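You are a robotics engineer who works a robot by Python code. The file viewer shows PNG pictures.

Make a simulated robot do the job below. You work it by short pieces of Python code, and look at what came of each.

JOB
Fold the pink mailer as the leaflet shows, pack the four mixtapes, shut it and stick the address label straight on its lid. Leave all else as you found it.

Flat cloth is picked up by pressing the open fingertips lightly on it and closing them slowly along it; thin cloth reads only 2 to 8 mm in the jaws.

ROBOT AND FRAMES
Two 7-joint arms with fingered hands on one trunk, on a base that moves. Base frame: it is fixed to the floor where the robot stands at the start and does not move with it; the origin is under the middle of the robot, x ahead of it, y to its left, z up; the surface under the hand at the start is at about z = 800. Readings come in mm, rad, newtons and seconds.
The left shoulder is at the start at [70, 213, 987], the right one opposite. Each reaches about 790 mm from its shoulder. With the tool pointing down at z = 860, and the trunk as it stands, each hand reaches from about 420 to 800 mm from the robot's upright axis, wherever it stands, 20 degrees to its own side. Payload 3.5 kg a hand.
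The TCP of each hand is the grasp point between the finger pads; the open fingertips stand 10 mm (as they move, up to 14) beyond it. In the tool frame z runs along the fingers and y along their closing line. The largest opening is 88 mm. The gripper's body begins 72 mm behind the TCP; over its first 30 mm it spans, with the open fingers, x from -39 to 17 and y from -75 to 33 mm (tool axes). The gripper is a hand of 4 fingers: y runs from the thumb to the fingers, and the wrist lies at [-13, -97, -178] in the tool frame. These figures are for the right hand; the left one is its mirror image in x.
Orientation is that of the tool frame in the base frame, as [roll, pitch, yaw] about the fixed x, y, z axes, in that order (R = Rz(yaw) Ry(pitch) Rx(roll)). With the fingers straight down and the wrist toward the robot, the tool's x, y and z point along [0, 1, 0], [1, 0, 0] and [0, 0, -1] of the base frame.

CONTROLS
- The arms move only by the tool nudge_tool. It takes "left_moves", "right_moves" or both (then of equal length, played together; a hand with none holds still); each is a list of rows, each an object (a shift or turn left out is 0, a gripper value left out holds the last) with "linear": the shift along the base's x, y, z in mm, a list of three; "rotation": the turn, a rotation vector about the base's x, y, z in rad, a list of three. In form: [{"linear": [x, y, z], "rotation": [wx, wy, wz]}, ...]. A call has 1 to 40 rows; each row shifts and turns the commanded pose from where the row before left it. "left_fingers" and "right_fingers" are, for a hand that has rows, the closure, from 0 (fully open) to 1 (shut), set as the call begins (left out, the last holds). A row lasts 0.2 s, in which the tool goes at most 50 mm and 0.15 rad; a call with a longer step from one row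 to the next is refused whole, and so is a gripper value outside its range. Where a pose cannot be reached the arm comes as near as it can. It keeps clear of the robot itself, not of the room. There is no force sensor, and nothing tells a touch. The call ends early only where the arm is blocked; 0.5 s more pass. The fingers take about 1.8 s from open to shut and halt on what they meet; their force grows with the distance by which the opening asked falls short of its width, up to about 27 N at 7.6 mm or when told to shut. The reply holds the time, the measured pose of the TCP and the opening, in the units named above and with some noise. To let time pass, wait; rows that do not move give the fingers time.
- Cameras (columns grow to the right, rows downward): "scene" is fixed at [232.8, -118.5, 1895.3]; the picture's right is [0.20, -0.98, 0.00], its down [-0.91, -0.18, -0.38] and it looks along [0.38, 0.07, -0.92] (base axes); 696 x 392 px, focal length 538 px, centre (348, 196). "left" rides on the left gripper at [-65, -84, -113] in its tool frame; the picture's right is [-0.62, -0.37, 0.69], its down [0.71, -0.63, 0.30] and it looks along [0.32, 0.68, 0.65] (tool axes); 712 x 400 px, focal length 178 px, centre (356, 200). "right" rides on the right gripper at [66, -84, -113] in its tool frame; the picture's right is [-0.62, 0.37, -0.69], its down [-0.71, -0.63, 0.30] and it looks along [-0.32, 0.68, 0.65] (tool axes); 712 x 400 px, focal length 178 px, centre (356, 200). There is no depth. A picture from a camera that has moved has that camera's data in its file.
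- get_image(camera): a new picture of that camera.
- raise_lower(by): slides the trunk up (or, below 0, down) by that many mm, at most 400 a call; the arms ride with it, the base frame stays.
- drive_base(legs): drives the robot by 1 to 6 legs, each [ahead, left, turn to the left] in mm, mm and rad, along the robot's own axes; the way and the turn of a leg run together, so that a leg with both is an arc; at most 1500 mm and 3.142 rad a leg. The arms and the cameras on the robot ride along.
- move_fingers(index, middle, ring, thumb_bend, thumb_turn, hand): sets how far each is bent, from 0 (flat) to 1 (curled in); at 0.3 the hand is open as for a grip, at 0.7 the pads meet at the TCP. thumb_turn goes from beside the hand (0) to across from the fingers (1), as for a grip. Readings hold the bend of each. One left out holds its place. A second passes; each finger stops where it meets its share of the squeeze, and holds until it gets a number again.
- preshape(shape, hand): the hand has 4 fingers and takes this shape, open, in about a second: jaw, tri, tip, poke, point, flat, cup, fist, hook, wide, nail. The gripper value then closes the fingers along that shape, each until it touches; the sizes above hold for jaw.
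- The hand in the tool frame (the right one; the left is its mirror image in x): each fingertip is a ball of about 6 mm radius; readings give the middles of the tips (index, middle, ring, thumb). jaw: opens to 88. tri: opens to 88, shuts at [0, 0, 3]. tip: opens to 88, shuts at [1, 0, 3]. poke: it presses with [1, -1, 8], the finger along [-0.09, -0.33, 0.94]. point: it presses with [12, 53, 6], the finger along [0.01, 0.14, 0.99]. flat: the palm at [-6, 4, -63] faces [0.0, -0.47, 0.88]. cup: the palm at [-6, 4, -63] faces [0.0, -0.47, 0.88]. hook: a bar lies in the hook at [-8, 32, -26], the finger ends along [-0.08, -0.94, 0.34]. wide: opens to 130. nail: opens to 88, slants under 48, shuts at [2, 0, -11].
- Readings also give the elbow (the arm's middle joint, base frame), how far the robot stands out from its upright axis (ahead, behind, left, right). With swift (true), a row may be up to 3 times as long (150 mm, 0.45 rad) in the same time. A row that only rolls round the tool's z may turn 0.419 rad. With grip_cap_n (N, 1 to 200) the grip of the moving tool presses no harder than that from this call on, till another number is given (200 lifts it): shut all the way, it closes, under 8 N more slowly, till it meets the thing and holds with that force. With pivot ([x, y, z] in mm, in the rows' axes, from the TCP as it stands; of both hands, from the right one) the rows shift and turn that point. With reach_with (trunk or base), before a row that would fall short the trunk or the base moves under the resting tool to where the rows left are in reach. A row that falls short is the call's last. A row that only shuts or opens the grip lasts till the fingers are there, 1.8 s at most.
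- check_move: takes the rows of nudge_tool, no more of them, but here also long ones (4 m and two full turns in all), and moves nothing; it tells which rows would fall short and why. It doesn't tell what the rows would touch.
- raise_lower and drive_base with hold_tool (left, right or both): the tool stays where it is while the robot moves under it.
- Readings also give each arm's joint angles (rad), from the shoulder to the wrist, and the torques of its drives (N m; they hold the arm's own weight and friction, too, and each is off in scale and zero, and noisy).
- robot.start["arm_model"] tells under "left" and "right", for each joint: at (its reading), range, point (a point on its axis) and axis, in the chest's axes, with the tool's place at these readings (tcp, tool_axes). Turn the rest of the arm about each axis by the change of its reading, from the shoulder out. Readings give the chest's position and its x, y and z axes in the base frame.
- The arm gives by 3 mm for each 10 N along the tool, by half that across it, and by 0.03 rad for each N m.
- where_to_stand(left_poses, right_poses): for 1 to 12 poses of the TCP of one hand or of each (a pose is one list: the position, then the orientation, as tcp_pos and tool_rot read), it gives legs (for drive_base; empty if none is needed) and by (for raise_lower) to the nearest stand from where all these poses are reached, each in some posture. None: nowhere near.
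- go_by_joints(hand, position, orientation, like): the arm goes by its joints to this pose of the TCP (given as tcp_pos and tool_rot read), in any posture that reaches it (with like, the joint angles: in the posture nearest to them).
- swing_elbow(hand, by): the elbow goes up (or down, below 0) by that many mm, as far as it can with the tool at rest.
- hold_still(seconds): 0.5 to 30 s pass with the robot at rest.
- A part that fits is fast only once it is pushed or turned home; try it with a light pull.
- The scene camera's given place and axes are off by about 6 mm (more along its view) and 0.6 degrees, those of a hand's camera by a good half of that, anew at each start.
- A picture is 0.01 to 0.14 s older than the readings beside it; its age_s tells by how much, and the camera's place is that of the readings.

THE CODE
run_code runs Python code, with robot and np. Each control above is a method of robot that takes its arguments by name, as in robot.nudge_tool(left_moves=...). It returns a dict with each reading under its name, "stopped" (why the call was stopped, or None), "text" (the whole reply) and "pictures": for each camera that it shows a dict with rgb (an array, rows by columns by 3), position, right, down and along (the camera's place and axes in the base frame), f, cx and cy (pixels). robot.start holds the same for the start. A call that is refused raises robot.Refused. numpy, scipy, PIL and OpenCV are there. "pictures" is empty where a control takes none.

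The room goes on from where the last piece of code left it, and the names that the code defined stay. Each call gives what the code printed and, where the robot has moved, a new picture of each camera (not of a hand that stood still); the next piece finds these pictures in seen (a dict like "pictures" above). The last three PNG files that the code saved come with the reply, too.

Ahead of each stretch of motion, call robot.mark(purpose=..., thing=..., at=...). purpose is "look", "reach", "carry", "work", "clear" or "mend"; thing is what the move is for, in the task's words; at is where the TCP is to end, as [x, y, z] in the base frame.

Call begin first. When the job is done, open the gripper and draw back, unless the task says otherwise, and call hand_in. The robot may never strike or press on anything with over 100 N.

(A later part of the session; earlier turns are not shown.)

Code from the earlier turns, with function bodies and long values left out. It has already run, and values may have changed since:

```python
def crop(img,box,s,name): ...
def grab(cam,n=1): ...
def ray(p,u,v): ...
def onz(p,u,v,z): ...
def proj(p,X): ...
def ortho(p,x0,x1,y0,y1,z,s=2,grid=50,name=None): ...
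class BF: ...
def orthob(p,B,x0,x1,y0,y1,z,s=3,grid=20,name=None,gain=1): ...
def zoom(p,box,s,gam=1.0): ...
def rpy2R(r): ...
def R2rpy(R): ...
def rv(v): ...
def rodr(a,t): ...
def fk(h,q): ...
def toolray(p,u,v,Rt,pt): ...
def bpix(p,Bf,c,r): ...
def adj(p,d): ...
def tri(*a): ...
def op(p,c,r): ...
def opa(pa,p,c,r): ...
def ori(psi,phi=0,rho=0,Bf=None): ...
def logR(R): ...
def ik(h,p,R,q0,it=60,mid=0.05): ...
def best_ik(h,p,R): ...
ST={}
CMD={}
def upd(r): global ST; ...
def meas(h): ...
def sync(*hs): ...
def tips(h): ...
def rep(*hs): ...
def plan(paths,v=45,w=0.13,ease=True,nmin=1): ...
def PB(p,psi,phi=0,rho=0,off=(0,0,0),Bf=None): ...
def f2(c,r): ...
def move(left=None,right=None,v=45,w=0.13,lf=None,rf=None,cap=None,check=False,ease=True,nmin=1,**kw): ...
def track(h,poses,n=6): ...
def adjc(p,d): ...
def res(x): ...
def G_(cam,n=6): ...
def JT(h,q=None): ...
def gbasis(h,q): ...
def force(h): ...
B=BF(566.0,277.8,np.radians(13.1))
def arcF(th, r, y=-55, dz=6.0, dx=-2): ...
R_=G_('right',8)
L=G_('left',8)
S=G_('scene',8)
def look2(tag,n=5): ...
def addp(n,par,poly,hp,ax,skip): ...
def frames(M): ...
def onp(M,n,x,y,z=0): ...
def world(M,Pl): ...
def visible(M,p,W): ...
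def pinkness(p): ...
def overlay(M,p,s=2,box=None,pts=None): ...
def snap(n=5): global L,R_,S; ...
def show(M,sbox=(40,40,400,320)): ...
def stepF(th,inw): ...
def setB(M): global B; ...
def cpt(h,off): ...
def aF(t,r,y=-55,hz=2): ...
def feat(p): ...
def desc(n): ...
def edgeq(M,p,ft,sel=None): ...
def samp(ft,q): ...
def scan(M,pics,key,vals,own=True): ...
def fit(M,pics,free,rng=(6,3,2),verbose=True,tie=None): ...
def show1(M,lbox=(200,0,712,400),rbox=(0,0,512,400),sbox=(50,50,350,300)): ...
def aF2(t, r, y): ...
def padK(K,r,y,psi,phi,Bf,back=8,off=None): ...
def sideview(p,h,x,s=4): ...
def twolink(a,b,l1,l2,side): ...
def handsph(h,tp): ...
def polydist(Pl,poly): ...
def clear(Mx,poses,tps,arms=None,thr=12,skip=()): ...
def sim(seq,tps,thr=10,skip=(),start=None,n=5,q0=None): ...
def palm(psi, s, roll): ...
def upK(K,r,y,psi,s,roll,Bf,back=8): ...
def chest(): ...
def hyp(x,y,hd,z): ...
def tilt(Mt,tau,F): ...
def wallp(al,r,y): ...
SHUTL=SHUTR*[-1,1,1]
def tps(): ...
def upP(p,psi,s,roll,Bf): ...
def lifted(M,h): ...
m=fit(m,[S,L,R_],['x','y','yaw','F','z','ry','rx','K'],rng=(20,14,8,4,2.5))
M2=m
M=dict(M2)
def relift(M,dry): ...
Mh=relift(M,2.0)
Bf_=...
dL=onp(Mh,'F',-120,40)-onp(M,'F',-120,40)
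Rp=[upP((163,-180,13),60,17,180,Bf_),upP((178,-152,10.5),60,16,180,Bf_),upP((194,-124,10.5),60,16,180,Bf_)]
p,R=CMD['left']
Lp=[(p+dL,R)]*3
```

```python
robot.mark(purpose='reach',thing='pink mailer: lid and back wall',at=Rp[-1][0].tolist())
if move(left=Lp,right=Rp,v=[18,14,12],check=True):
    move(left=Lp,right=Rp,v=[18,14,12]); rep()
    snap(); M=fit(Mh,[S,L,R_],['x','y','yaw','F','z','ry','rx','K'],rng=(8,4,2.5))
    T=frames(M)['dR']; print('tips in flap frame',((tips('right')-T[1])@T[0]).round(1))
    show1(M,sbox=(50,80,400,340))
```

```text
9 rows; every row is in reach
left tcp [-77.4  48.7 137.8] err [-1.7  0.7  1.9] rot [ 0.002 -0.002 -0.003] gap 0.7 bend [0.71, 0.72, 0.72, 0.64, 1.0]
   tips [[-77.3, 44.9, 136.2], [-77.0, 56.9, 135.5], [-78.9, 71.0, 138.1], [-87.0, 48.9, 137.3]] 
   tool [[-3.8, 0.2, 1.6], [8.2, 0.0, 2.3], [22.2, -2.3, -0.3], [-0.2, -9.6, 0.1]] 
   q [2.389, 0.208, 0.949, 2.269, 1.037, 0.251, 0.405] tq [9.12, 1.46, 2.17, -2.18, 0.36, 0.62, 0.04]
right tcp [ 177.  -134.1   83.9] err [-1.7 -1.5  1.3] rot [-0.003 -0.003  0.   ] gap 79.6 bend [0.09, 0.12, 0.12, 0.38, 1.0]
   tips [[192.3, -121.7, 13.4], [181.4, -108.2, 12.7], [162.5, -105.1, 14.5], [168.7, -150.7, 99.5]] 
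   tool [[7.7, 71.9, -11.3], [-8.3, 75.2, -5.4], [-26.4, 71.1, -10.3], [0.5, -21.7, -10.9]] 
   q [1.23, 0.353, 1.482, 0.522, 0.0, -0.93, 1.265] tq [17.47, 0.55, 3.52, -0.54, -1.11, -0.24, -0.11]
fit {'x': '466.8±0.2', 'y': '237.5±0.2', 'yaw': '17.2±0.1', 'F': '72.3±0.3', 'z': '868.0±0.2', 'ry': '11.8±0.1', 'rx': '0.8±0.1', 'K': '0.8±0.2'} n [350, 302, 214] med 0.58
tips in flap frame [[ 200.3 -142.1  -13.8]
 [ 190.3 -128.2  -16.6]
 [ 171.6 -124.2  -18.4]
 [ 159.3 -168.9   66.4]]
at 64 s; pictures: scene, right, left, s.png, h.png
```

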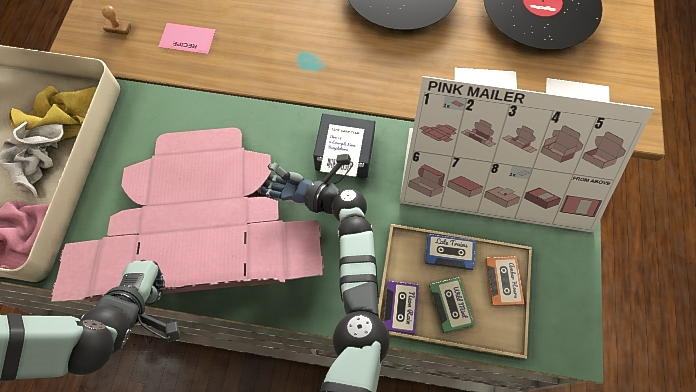

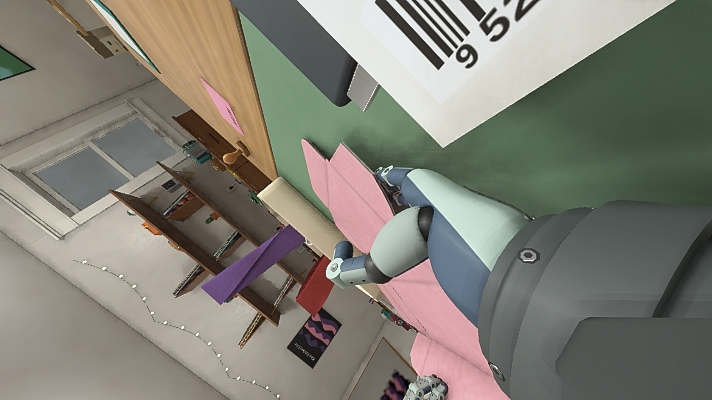

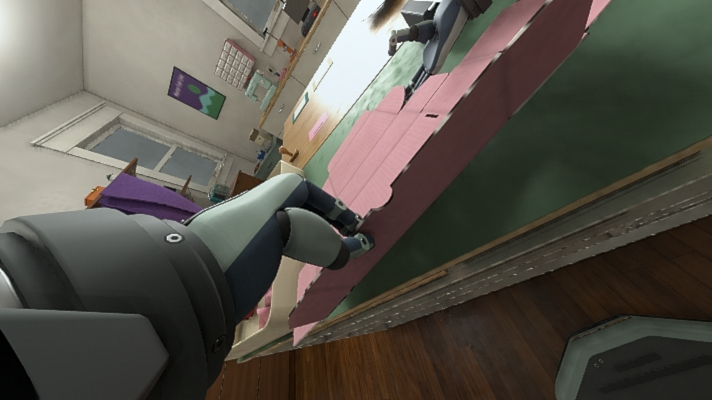

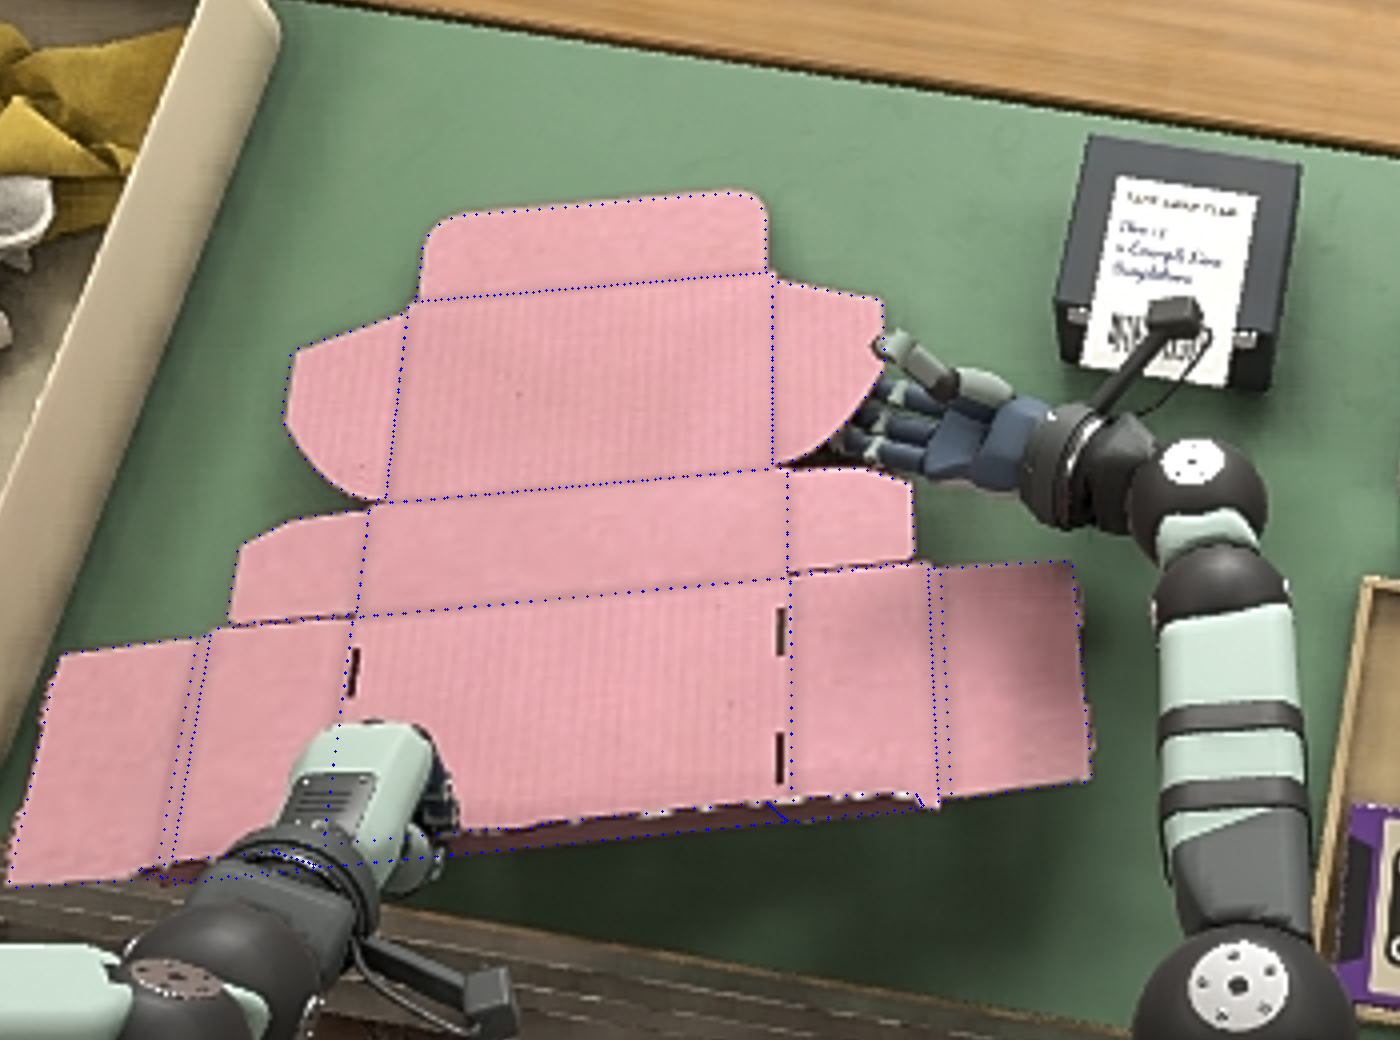

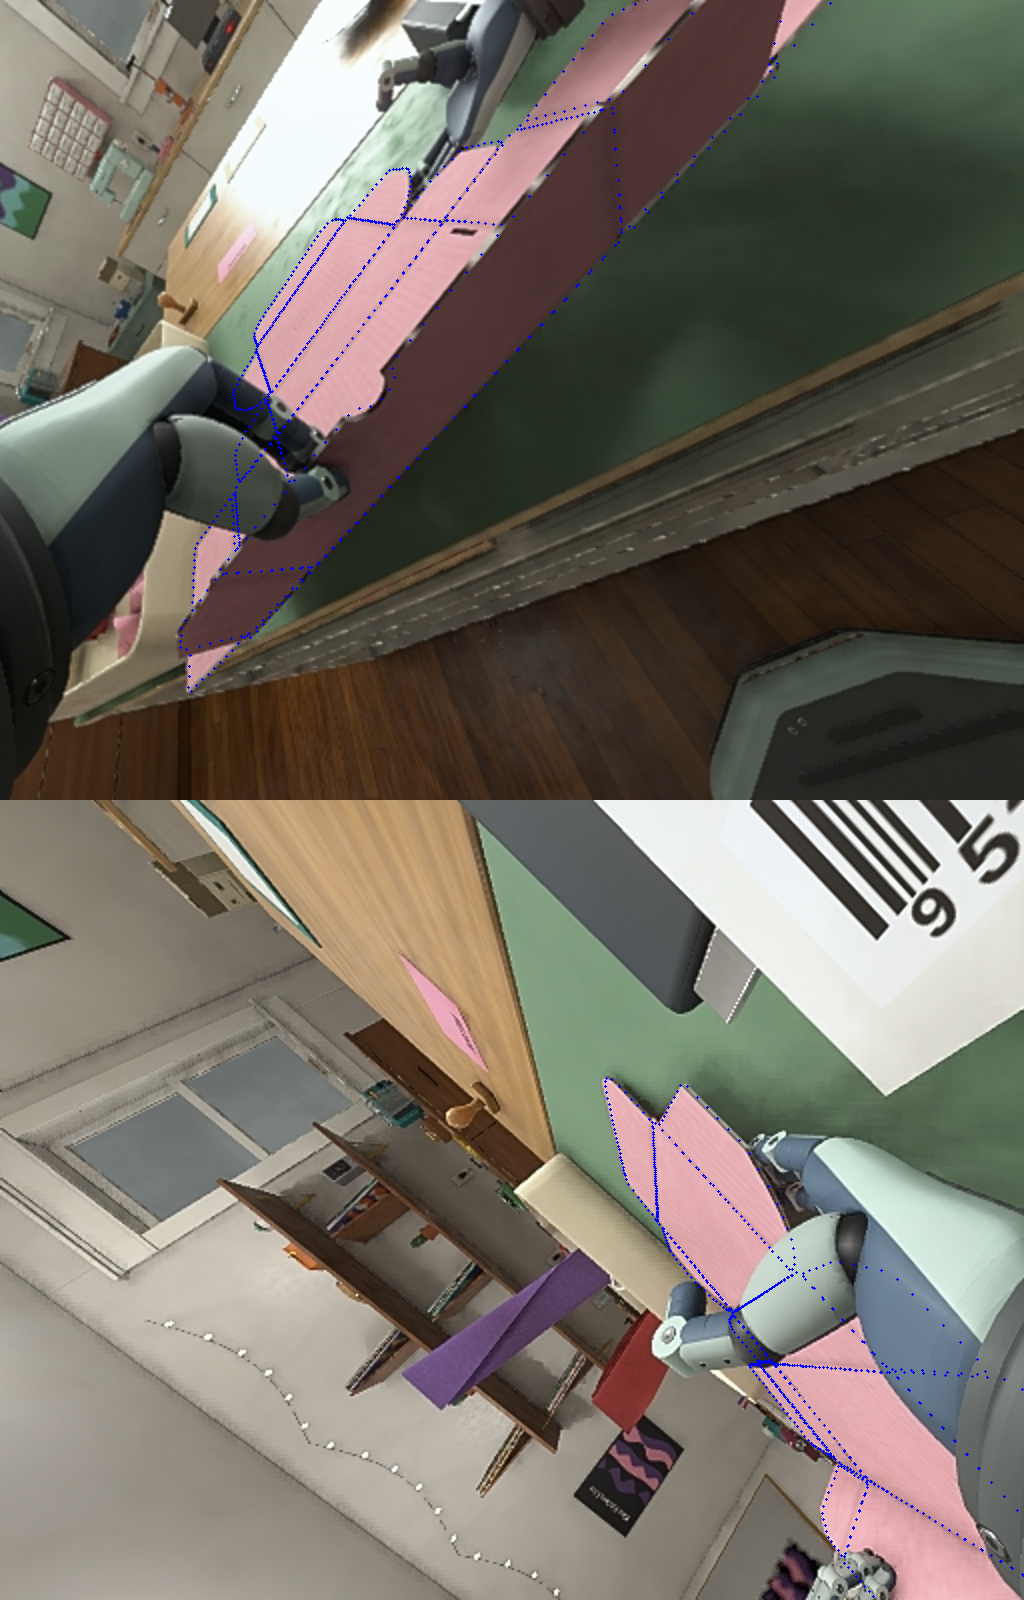

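```python
p,R=CMD['left']; Bm=BF(M['x'],M['y'],np.radians(M['yaw']))
d=Bm.R@[0,-12,0]; Rz=rv([0,0,np.radians(-4)])
Lp=[(p+d+[0,0,-25],Rz@R),(p+d+Bm.R@[-5,0,-79],Rz@R)]
robot.mark(purpose='carry',thing='pink mailer: set its front down',at=Lp[-1][0].tolist())
move(left=Lp,v=16); rep()
snap(); m=dict(M,x=466,y=226,z=806,ry=-3.5,rx=-2,K=0,F=85)
m=fit(m,[S,L,R_],['x','y','yaw','F','z','ry','rx','K'],rng=(16,10,6,4,2.5)); M=m
T=frames(M)['dR']; print('tips in flap frame',((tips('right')-T[1])@T[0]).round(1))
show1(M,sbox=(50,80,400,340))
```

```text
left tcp [-81.9  36.1  59. ] err [-1.8  0.3  2.1] rot [-0.005  0.001 -0.001] gap 0.0 bend [0.71, 0.72, 0.73, 0.65, 1.0]
   tips [[-82.2, 31.4, 55.3], [-81.7, 44.2, 57.1], [-83.8, 58.8, 60.0], [-91.9, 36.0, 58.0]] 
   tool [[-4.7, 0.1, 3.7], [8.0, -0.7, 1.8], [22.3, -4.2, -1.3], [-1.2, -9.9, 0.7]] 
   q [2.164, 0.113, 0.85, 2.227, 0.976, 0.508, 0.393] tq [9.55, 1.99, 2.19, -1.28, 0.28, 0.69, 0.0]
right tcp [ 178.3 -132.6   83.1] err [-0.4 -0.1  0.5] rot [-0.005 -0.003  0.   ] gap 80.0 bend [0.1, 0.12, 0.11, 0.38, 1.0]
   tips [[193.5, -120.9, 12.2], [182.7, -106.9, 11.9], [163.8, -103.8, 13.7], [170.0, -149.3, 98.7]] 
   tool [[7.8, 72.0, -12.0], [-8.3, 75.2, -5.4], [-26.4, 71.1, -10.3], [0.5, -21.7, -10.9]] 
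   q [1.229, 0.347, 1.482, 0.51, 0.0, -0.939, 1.264] tq [16.94, 0.17, 3.74, -0.35, -1.3, -0.38, -0.08]
fit {'x': '471.4±0.2', 'y': '227.7±0.2', 'yaw': '19.0±0.1', 'F': '84.1±0.3', 'z': '810.5±0.2', 'ry': '-3.7±0.2', 'rx': '-2.0±0.1', 'K': '-1.0±0.2'} n [325, 292, 200] med 0.68
tips in flap frame [[ 188.9 -136.   -13. ]
 [ 179.2 -121.2  -12.4]
 [ 160.8 -116.7   -9.6]
 [ 167.3 -165.5   73.6]]
at 65 s; pictures: scene, left, s.png, h.png
```

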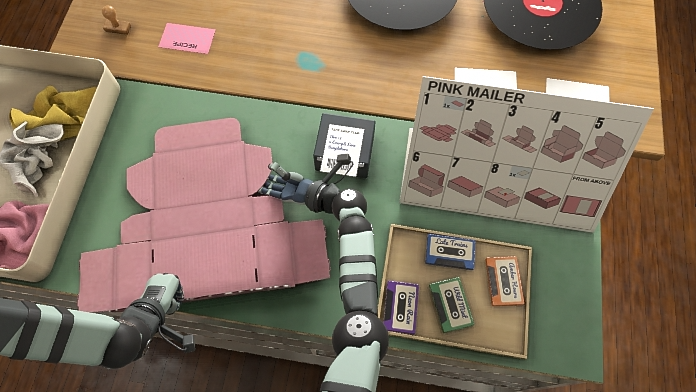

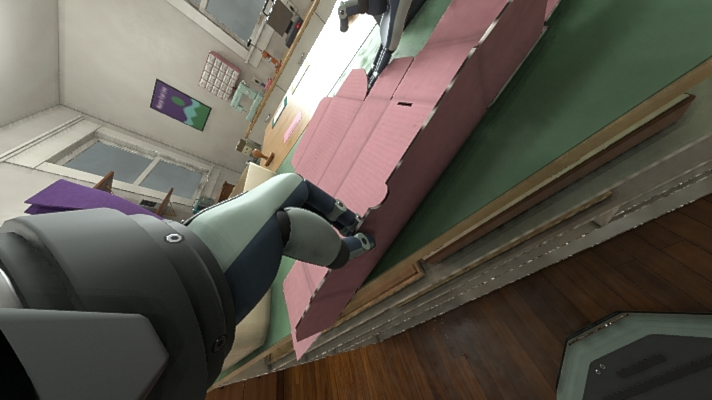

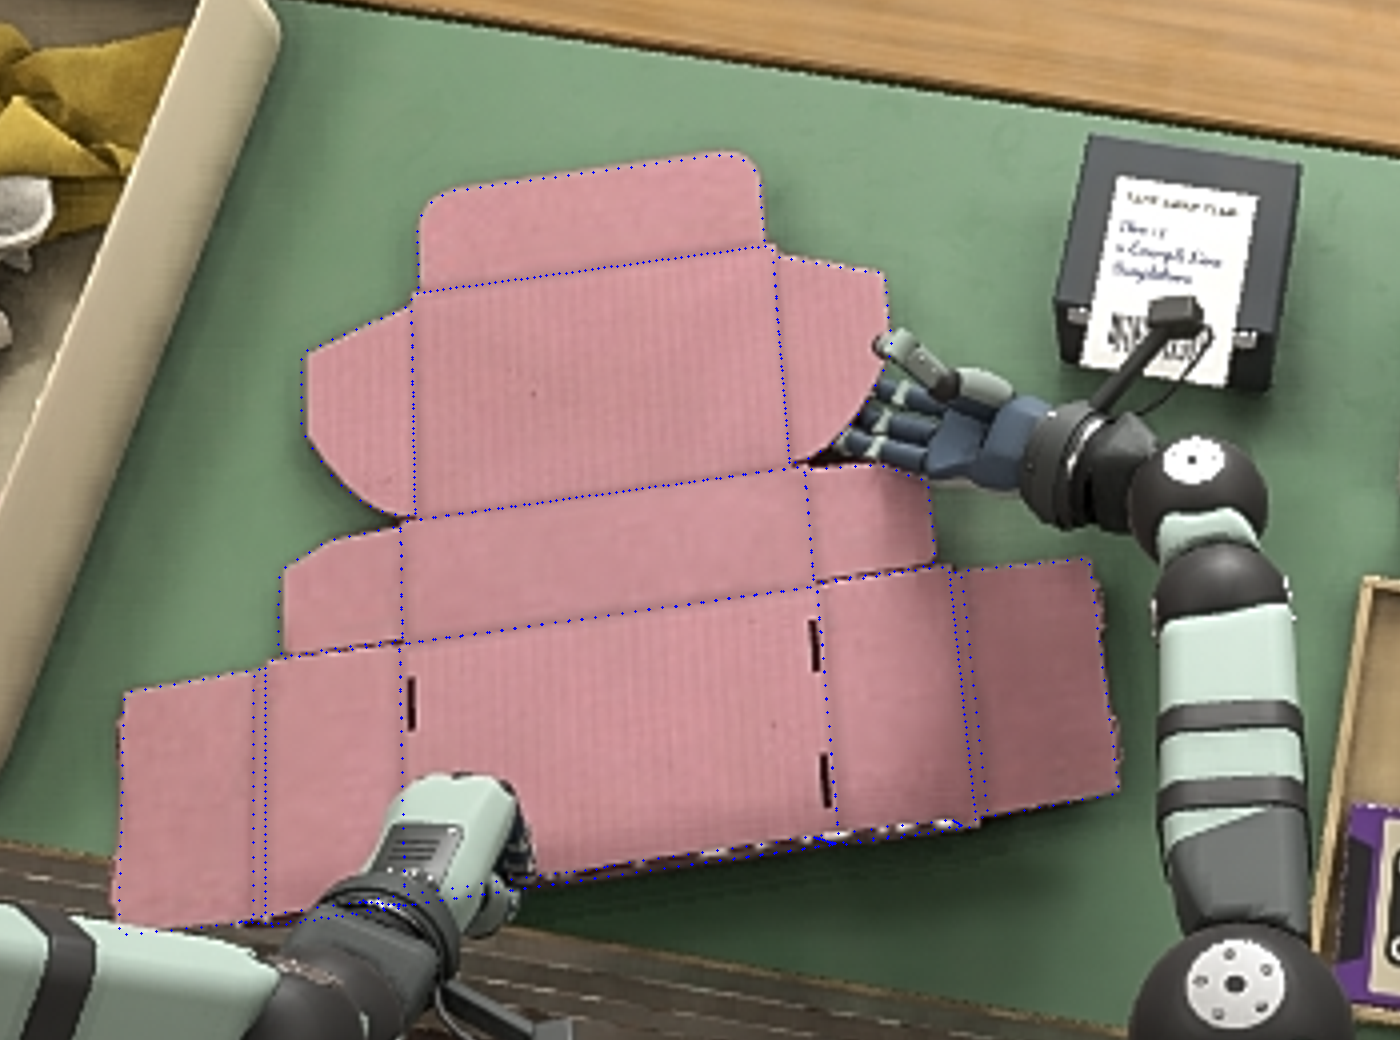

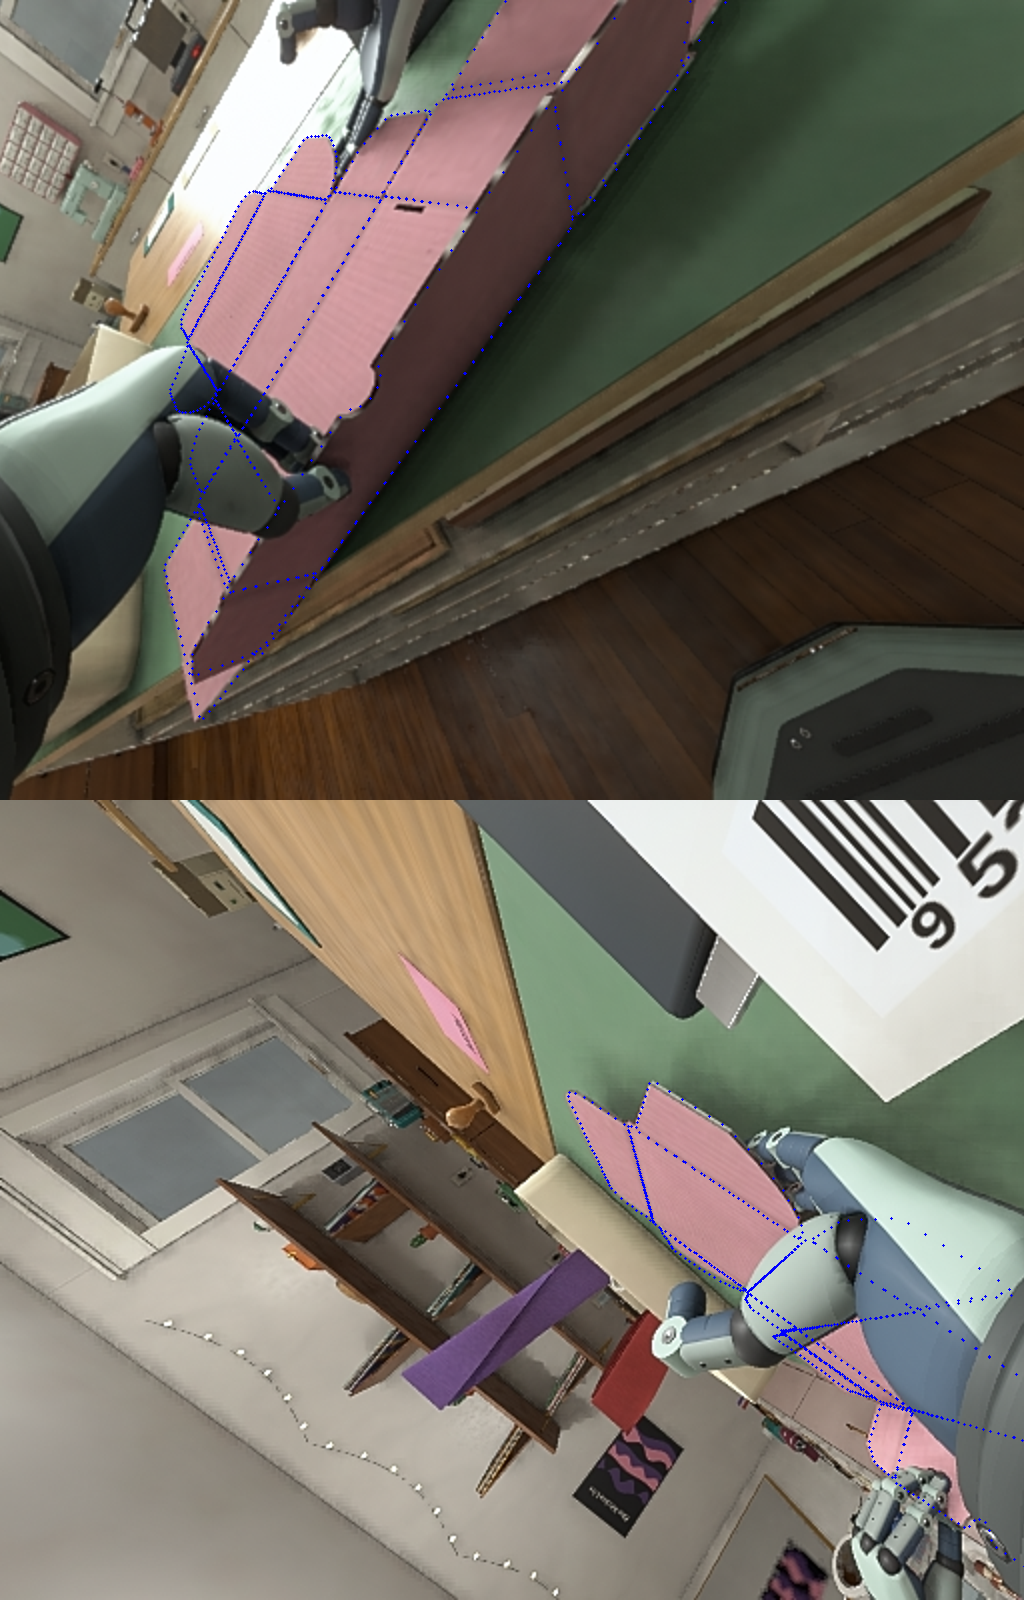

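```python
Mf=dict(M,x=471,y=227.5,z=802,rx=0,ry=0,K=0,F=53); setB(Mf)
THL=np.array([0,-7,3.])
def holdL(x,y,psi,phi,z=5.0): return PB((x,y,z),psi,phi,off=THL)
FLATR=np.array(ST['right_fingertips'])
print(cpt('right',FLATR[1]))
KP=((10,113,-120,58,18),(30,115,-112,62,13),(50,117,-108,72,8),(70,118,-106,84,4),(90,118,-106,92,0),(112,118,-106,95,-4),(135,118,-106,97,-8))
seq=[(dict(Mf,K=K),{'right':upK(K,r,y,psi,s,180,B),'left':holdL(-30,-5,-8,0 if K<60 else 14,z=9.5)}) for K,r,y,psi,s in KP]
sim(seq,{'right':FLATR,'left':SHUTL},thr=8,skip=('base','table'));
```

```text
[ 180.10641715 -120.93324435   11.4701099 ]
0  r m=0.44 [1.2, 0.4, 1.5, 0.5, -0.1, -0.9, 1.2] l m=0.37 [2.0, 0.0, 0.9, 1.8, 0.9, 0.4, 0.2] 
       {'r.rng/dR': -3, 'r.mid/dR': -3, 'r.idx/dR': 0, 'r.rng/eKR': 1}
1  r m=0.34 [1.1, 0.3, 1.7, 0.4, -0.3, -1.2, 0.9] l m=0.43 [1.9, 0.0, 0.9, 1.8, 1.0, 0.4, 0.2] 
       {'r.rng/dR': -2, 'r.mid/dR': -1, 'r.idx/dR': 1, 'r.rng/eKR': 2, 'r.rng/lid': 3, 'r.palm/eKR': 4, 'r.mid/lid': 6}
2  r m=-16.95 [1.1, 0.3, 1.8, 0.3, 0.0, -1.5, 0.3] l m=0.44 [1.9, 0.0, 0.9, 1.8, 1.0, 0.4, 0.2] 
       {'r.rng/dR': -1, 'r.mid/dR': 0, 'r.idx/dR': 1, 'r.rng/lid': 3, 'r.mid/lid': 3}
3  r m=-19.46 [1.2, 0.3, 1.6, 0.3, 0.0, -1.6, 0.0] l m=0.33 [1.9, -0.1, 0.8, 1.9, 1.1, 0.8, 0.5] 
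       {'r.rng/dR': -1, 'r.mid/dR': 0, 'r.idx/dR': 1, 'r.mid/lid': 2, 'r.rng/lid': 4}
4  r m=-15.42 [1.3, 0.4, 1.5, 0.4, -0.0, -1.7, -0.3] l m=0.33 [1.9, -0.1, 0.8, 1.9, 1.1, 0.8, 0.5] 
       {'r.rng/dR': 0, 'r.mid/dR': 0, 'r.mid/lid': 1, 'r.idx/dR': 1, 'r.idx/lid': 7, 'r.rng/lid': 7}
5  r m=0.38 [1.3, 0.6, 1.3, 0.9, -0.3, -1.5, -0.6] l m=0.33 [1.9, -0.1, 0.8, 1.9, 1.1, 0.8, 0.5] 
       {'r.mid/dR': -1, 'r.rng/dR': 0, 'r.mid/lid': 1, 'r.idx/dR': 2, 'r.idx/lid': 7, 'r.rng/lid': 7}
6  r m=0.58 [1.4, 0.7, 1.0, 1.1, -0.5, -1.3, -0.9] l m=0.33 [1.9, -0.1, 0.8, 1.9, 1.1, 0.8, 0.5] 
       {'l.palm/lid': -10, 'l.mid/lid': -8, 'l.rng/lid': -7, 'l.idx/lid': -4, 'r.mid/dR': -1, 'r.rng/dR': 0, 'r.mid/lid': 1, 'r.idx/dR': 2, 'l.flange/tuck': 4, 'l.arm/tuck': 4, 'r.idx/lid': 6, 'l.flange/lid': 6, 'r.rng/lid': 8}
at 65 s; pictures: none, as the robot has not moved
```

```python
robot.mark(purpose='reach',thing='pink mailer: base (hold it down)',at=B.w((-33,-5,8)).tolist())
p,R=CMD['left']
move(left=[(p+B.R@[-4,0,2],R)],lf=0.25,nmin=6,ease=False)
move(left=[PB((-84,36,82),-6,2),holdL(-40,-5,-8,0,z=82)],v=14,lf=None)
move(left=[CMD['left']],lf=0.97,cap=200)
upd(robot.raise_lower(by=-60,hold_tool='right')); print(ST['chest position'])
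rep(); sync('left')
snap(); M=fit(dict(M,F=55),[S,L,R_],['x','y','yaw','F','z','ry','rx','K'],rng=(10,6,4,2.5))
T=frames(M)['dR']; print('tips in flap frame',((tips('right')-T[1])@T[0]).round(1))
```

```text
[-27.4, 101.9, 1049.9]
left tcp [-36.5  -6.6  25.3] err [ -3.5  -0.6 -59.7] rot [-0.004  0.001 -0.003] gap 2.3 bend [0.69, 0.69, 0.69, 0.69, 1.0]
   tips [[-30.3, -12.1, 22.5], [-28.7, 1.4, 22.0], [-25.6, 14.7, 25.8], [-45.4, -5.8, 22.5]] 
   tool [[-4.6, 7.0, 2.8], [9.0, 6.6, 3.3], [22.6, 7.8, -0.6], [-0.5, -8.9, 2.8]] 
   q [2.187, 0.044, 0.925, 1.967, 0.976, 0.265, 0.29] tq [10.32, 1.91, 2.28, -2.15, 0.12, 0.72, 0.02]
right tcp [ 171.8 -147.5   84. ] err [-2.  -0.9  1.4] rot [-0.004 -0.002 -0.001] gap 79.5 bend [0.09, 0.12, 0.12, 0.38, 1.0]
   tips [[188.7, -136.5, 13.8], [178.2, -122.1, 12.8], [161.6, -117.7, 16.3], [162.3, -163.4, 99.6]] 
   tool [[8.3, 71.7, -10.9], [-8.3, 75.2, -5.4], [-24.7, 69.9, -8.8], [0.5, -21.7, -10.9]] 
   q [1.356, 0.496, 1.473, 0.806, 0.072, -0.803, 1.314] tq [16.8, 0.24, 5.15, -0.53, -1.36, -0.28, -0.13]
fit {'x': '473.1±0.1', 'y': '230.5±0.2', 'yaw': '18.6±0.0', 'F': '70.6±0.2', 'z': '806.8±0.2', 'ry': '-5.5±0.2', 'rx': '-2.4±0.1', 'K': '-2.3±0.2'} n [299, 338, 159] med 0.48
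tips in flap frame [[ 186.8 -137.2  -11.8]
 [ 176.2 -122.9  -11.6]
 [ 159.8 -118.7   -7. ]
 [ 165.3 -167.9   74.1]]
at 75 s; pictures: scene, left
```

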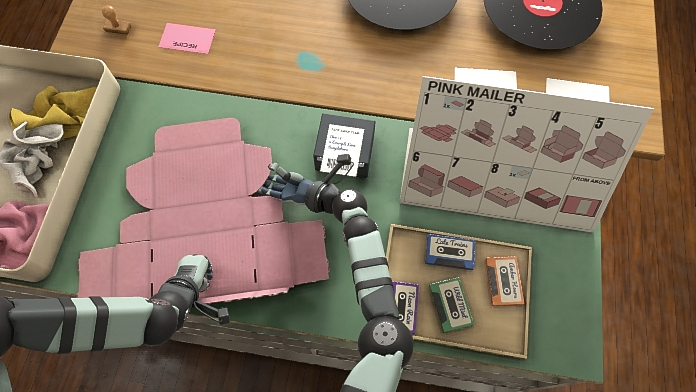

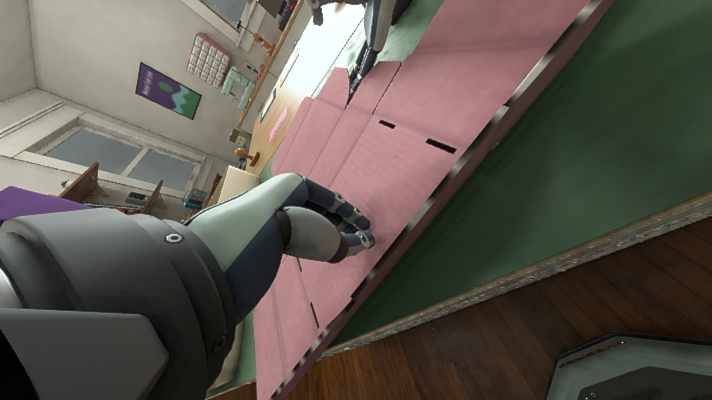

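```python
Mf=dict(M,x=472,y=229,yaw=18.7,z=802,rx=0,ry=0,K=0,F=70); setB(Mf)
KP=((10,112,-121,58,18),(22,114,-115,60,15),(35,116,-111,64,12),(50,117,-108,72,8),(70,118,-106,84,4),(90,118,-106,92,0),(112,118,-106,95,-4),(135,118,-106,97,-8))
seq=[(dict(Mf,K=K),{'right':upK(K,r,y,psi,s,180,B),'left':holdL(-39,-5,-8,0 if K<60 else 10,z=9.5)}) for K,r,y,psi,s in KP]
sim(seq,{'right':FLATR,'left':SHUTL},thr=5,skip=('base','table','dR'))
robot.mark(purpose='work',thing='pink mailer: fold up the back wall with the lid',at=seq[2][1]['right'][0].tolist())
move(left=[holdL(-38,-5,-8,0,z=12),holdL(-38,-5,-8,0,z=4.2)],v=[8,4])
move(right=[s_[1]['right'] for s_ in seq[:3]],v=12); rep(); print(force('left'))
snap(); M=fit(dict(Mf,K=30),[S,L,R_],['x','y','yaw'],verbose=False); M=scan(M,[S,L,R_],'K',np.arange(10,45,1.5),own=False); M=fit(M,[S,L,R_],['x','y','yaw','F','z','ry','K','lid','dR'])
show1(M,sbox=(50,60,400,340))
```

```text
0  r m=0.75 [1.3, 0.5, 1.4, 0.9, -0.1, -0.8, 1.3] l m=0.45 [2.1, 0.1, 0.9, 1.9, 1.0, 0.3, 0.3] 
       {'r.rng/eKR': 1}
1  r m=0.80 [1.2, 0.5, 1.5, 0.8, -0.3, -0.8, 1.2] l m=0.46 [2.1, 0.1, 0.9, 1.9, 1.0, 0.3, 0.2] 
       {'r.rng/eKR': 1, 'r.rng/lid': 5, 'r.palm/eKR': 5}
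2  r m=0.64 [1.2, 0.4, 1.5, 0.7, -0.5, -1.0, 1.1] l m=0.46 [2.1, 0.1, 0.9, 1.9, 1.0, 0.3, 0.2] 
       {'r.rng/lid': 3, 'r.rng/eKR': 4, 'r.palm/eKR': 5}
3  r m=0.37 [1.2, 0.3, 1.7, 0.4, -0.3, -1.4, 0.7] l m=0.46 [2.1, 0.1, 0.9, 1.9, 1.0, 0.3, 0.2] 
       {'r.rng/lid': 3, 'r.mid/lid': 3}
4  r m=0.28 [1.3, 0.3, 1.6, 0.3, -0.1, -1.7, 0.2] l m=0.38 [2.1, -0.0, 0.9, 2.0, 1.1, 0.5, 0.4] 
       {'r.mid/lid': 2, 'r.rng/lid': 4}
5  r m=0.39 [1.4, 0.5, 1.5, 0.7, -0.2, -1.5, -0.1] l m=0.38 [2.1, -0.0, 0.9, 2.0, 1.1, 0.5, 0.4] 
       {'r.mid/lid': 1}
6  r m=0.49 [1.4, 0.7, 1.2, 1.0, -0.5, -1.4, -0.3] l m=0.38 [2.1, -0.0, 0.9, 2.0, 1.1, 0.5, 0.4] 
       {'r.mid/lid': 1}
7  r m=0.64 [1.6, 0.7, 0.9, 1.2, -0.7, -1.2, -0.7] l m=0.38 [2.1, -0.0, 0.9, 2.0, 1.1, 0.5, 0.4] 
       {'l.palm/lid': -6, 'l.rng/lid': -4, 'l.mid/lid': -4, 'l.flange/tuck': -3, 'l.idx/lid': -1, 'r.mid/lid': 1, 'l.flange/lid': 4}
left tcp [-28.9  -5.4  15.7] err [2.2 0.5 8.5] rot [ 0.003 -0.005  0.005] gap 0.0 bend [0.69, 0.69, 0.69, 0.7, 1.0]
   tips [[-22.5, -11.2, 12.5], [-21.1, 2.6, 12.5], [-18.1, 15.9, 16.4], [-36.5, -4.8, 12.6]] 
   tool [[-4.9, 7.1, 3.2], [9.0, 6.6, 3.3], [22.6, 7.8, -0.6], [-0.4, -7.7, 3.1]] 
   q [2.154, 0.037, 0.895, 1.929, 0.953, 0.288, 0.26] tq [4.91, -0.59, 0.42, -0.6, -0.4, -0.66, -0.06]
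right tcp [ 120.8 -143.9  114. ] err [-3.2 -2.3 -0.5] rot [-0.009 -0.002 -0.008] gap 79.6 bend [0.1, 0.12, 0.1, 0.38, 1.0]
   tips [[174.5, -127.9, 66.9], [166.1, -113.8, 59.7], [151.4, -113.0, 49.4], [105.8, -161.7, 121.1]] 
   tool [[7.9, 71.8, -11.9], [-8.2, 76.2, -5.4], [-24.7, 72.9, -11.8], [0.5, -21.7, -10.9]] 
   q [1.173, 0.496, 1.602, 0.773, -0.361, -0.993, 0.951] tq [17.83, -0.04, 5.8, 1.17, -1.67, -0.53, -0.09]
(array([-3.4,  2.1, 19.9]), array([-7.89, -2.21, -2.48,  1.74, -0.56, -1.23, -0.1 ]))
fit {'x': '471.1±0.1', 'y': '231.5±0.2', 'yaw': '19.2±0.0', 'F': '73.9±0.2', 'z': '804.7±0.2', 'ry': '-4.4±0.2', 'K': '21.8±0.6', 'lid': '5.8±0.7', 'dR': '8.3±0.8'} n [181, 299, 99] med 0.52
at 78 s; pictures: scene, right, left, s.png, h.png
```

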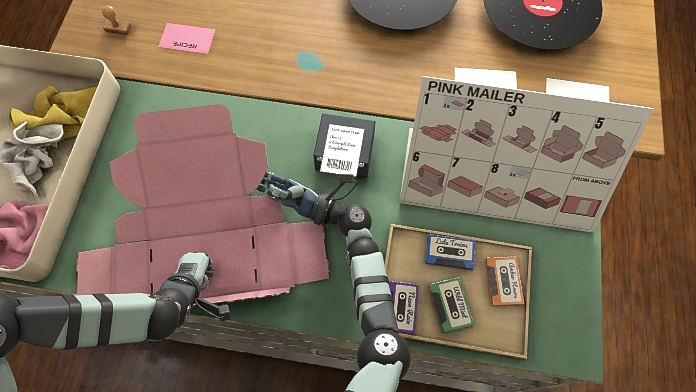

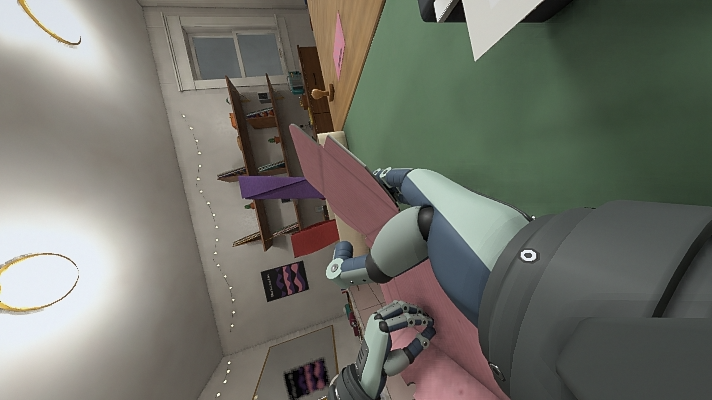

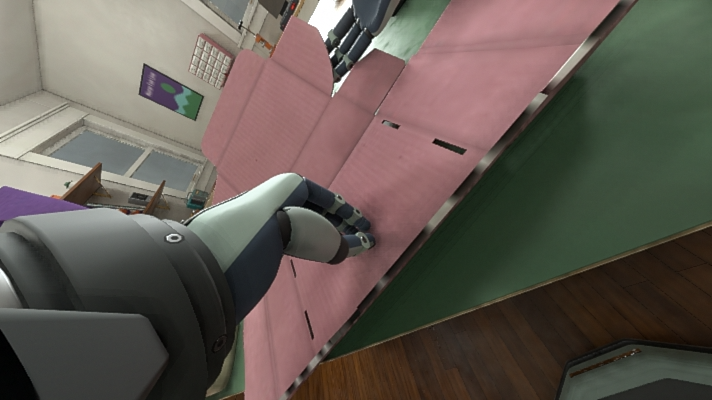

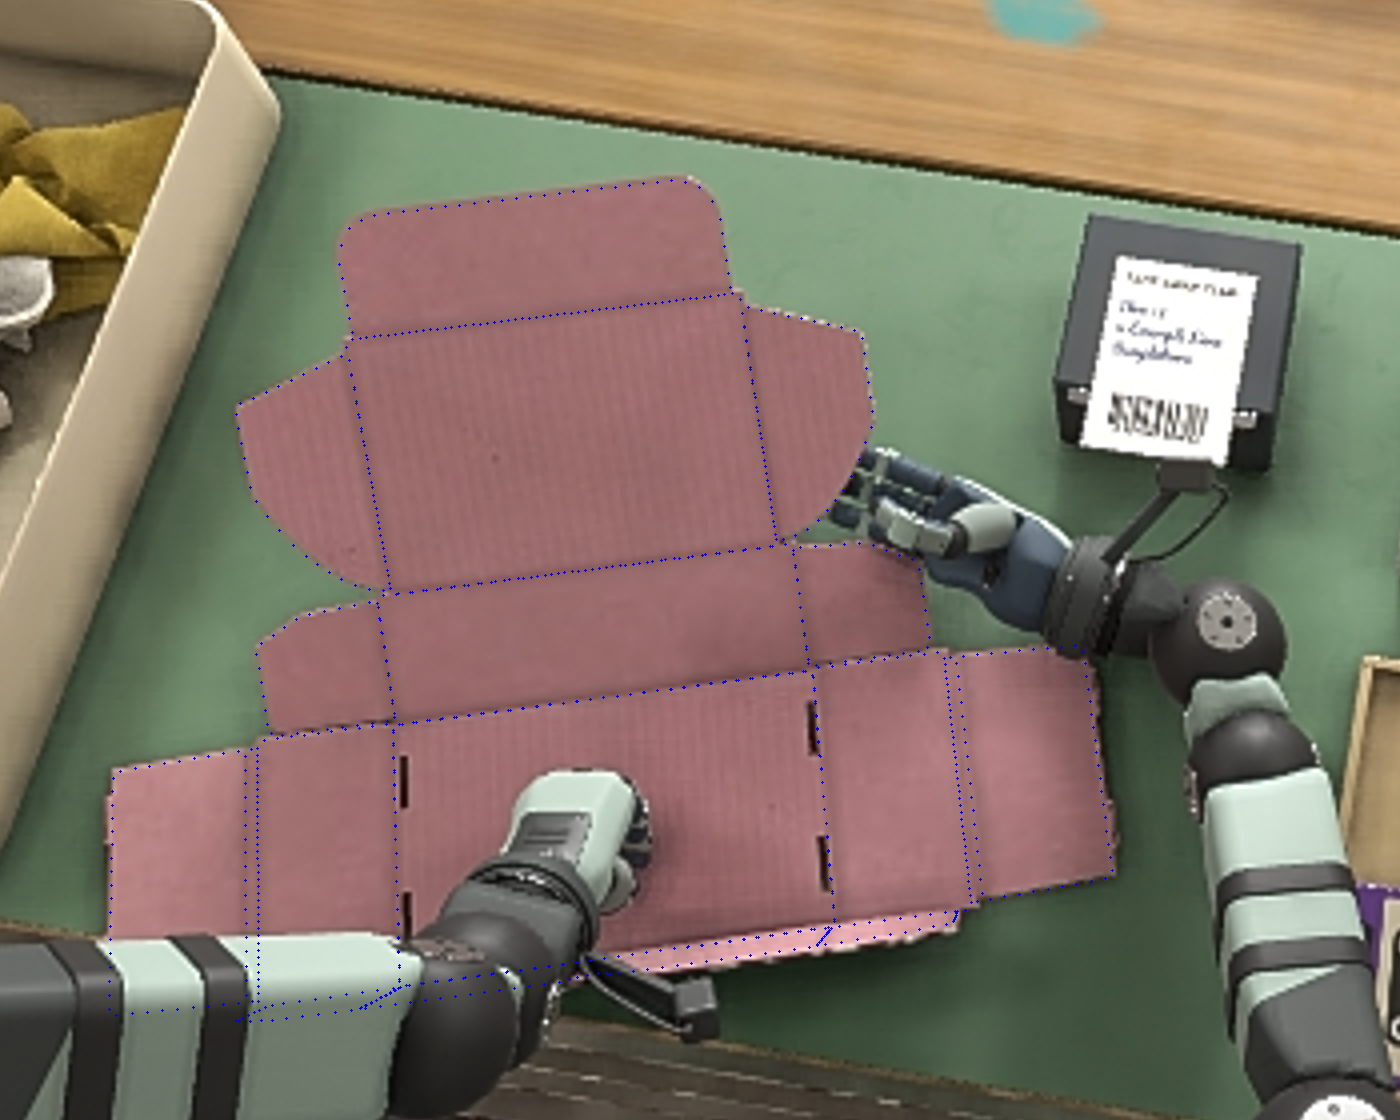

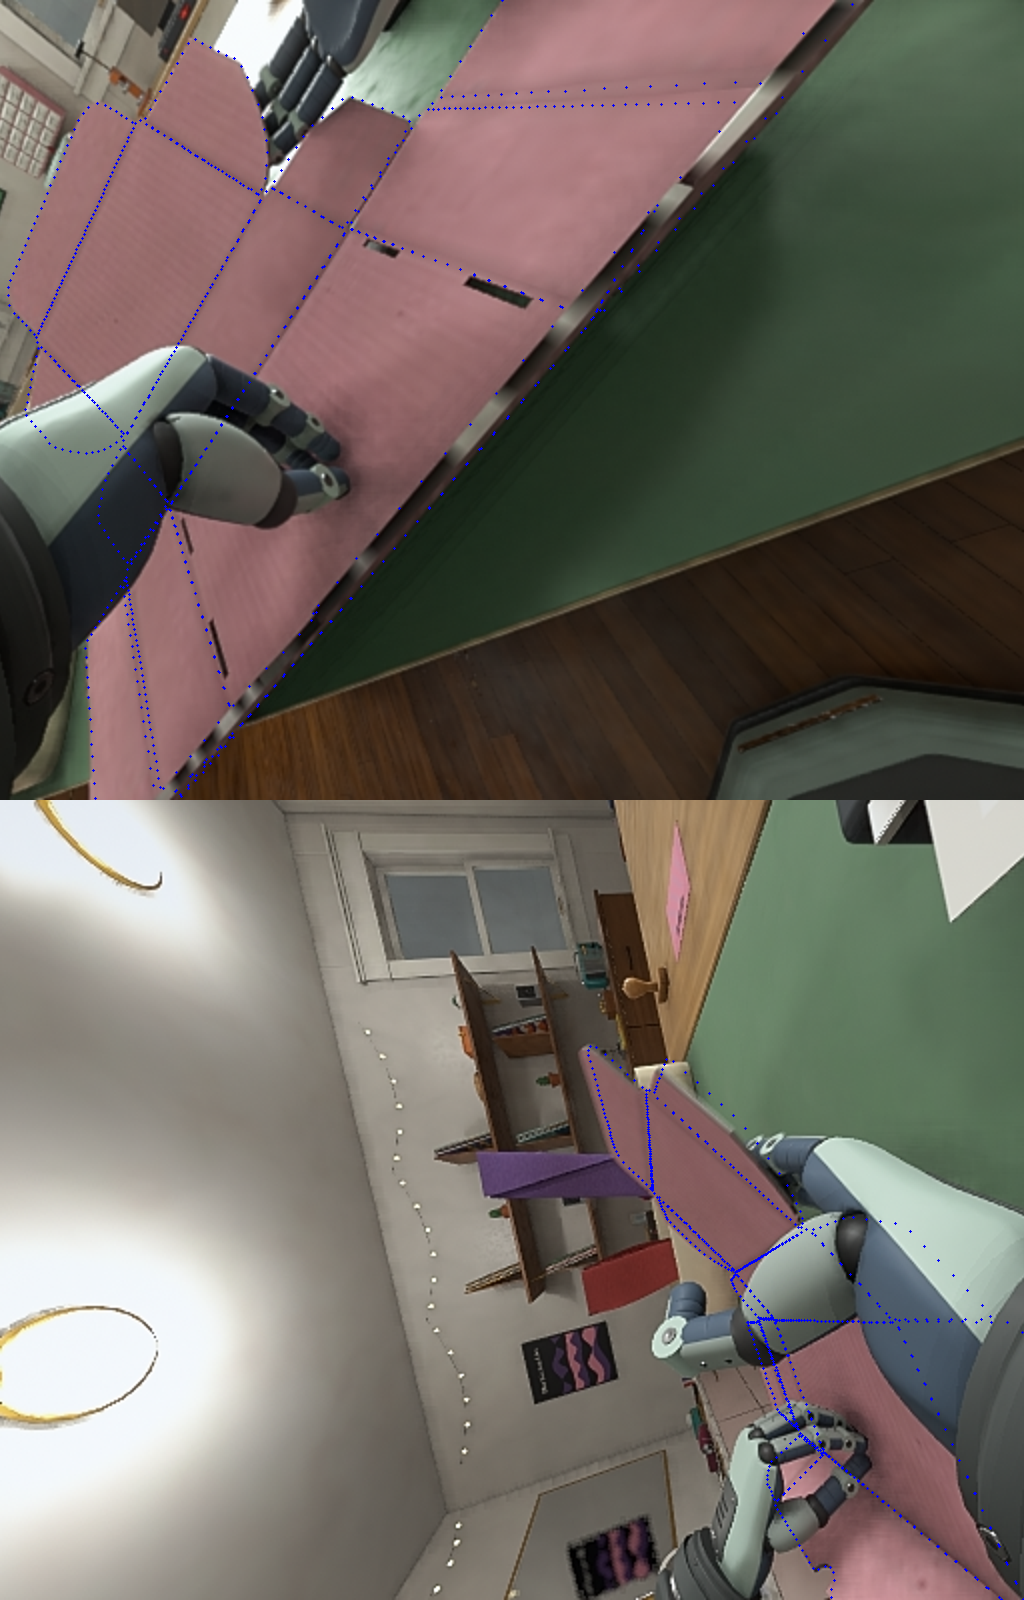

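```python
KP=((50,116,-108,70,10),(70,116,-106,81,6),(90,116,-106,90,2),(115,116,-106,95,-3))
Rp=[upK(K,r,y,psi,s,180,B) for K,r,y,psi,s in KP]
Lp=[holdL(-38,-5,-8,ph,z=4.2) for ph in (0,3,7,10)]
if move(left=Lp,right=Rp,v=16,w=0.1,check=True):
    robot.mark(purpose='work',thing='pink mailer: fold up the back wall with the lid',at=Rp[-1][0].tolist())
    move(left=Lp,right=Rp,v=16,w=0.1); rep(); print(force('left'))
    snap(); M=fit(dict(Mf,K=108,lid=4,dR=5),[S,L,R_],['x','y','yaw'],verbose=False); M=scan(M,[S,L,R_],'K',np.arange(90,125,1.5),own=False); M=fit(M,[S,L,R_],['x','y','yaw','F','K','lid','dR'])
    show1(M,sbox=(50,60,400,340))
```

```text
18 rows; every row is in reach
left tcp [-28.3  -5.4  14.2] err [3.4 0.5 5.8] rot [-0.002 -0.001  0.004] gap 3.6 bend [0.68, 0.69, 0.69, 0.67, 1.0]
   tips [[-20.4, -11.8, 11.7], [-20.1, 2.6, 12.1], [-17.8, 16.0, 16.1], [-35.8, -4.3, 11.0]] 
   tool [[-5.3, 8.1, 4.0], [9.0, 6.6, 3.3], [22.6, 7.8, -0.6], [0.1, -8.0, 1.8]] 
   q [2.152, -0.038, 0.864, 2.025, 1.026, 0.51, 0.443] tq [7.3, 2.23, 0.91, -0.26, 0.09, -0.92, -0.15]
right tcp [ -33.6 -153.3   97.6] err [-1.5 -1.4  1.7] rot [ 0.002 -0.006 -0.003] gap 78.2 bend [0.11, 0.11, 0.13, 0.37, 1.0]
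   tips [[17.9, -113.5, 126.5], [26.0, -107.0, 112.0], [30.4, -115.5, 94.4], [-42.6, -175.8, 96.1]] 
   tool [[7.8, 70.1, -10.5], [-8.2, 76.2, -5.4], [-26.6, 69.0, -8.2], [0.5, -21.7, -10.9]] 
   q [1.314, 0.541, 1.201, 0.726, -1.285, -1.442, 0.36] tq [14.64, 1.55, 3.71, -0.82, -0.62, 0.0, -0.14]
(array([ 0.1, -1.8, 11.2]), array([-5.13,  0.24, -1.62,  1.83, -0.29, -1.61, -0.2 ]))
fit {'x': '462.6±0.1', 'y': '229.4±0.2', 'yaw': '15.9±0.0', 'F': '74.3±0.2', 'K': '105.6±0.2', 'lid': '9.2±0.3', 'dR': '4.1±0.4'} n [246, 160, 315] med 0.57
at 84 s; pictures: scene, right, left, s.png, h.png
```

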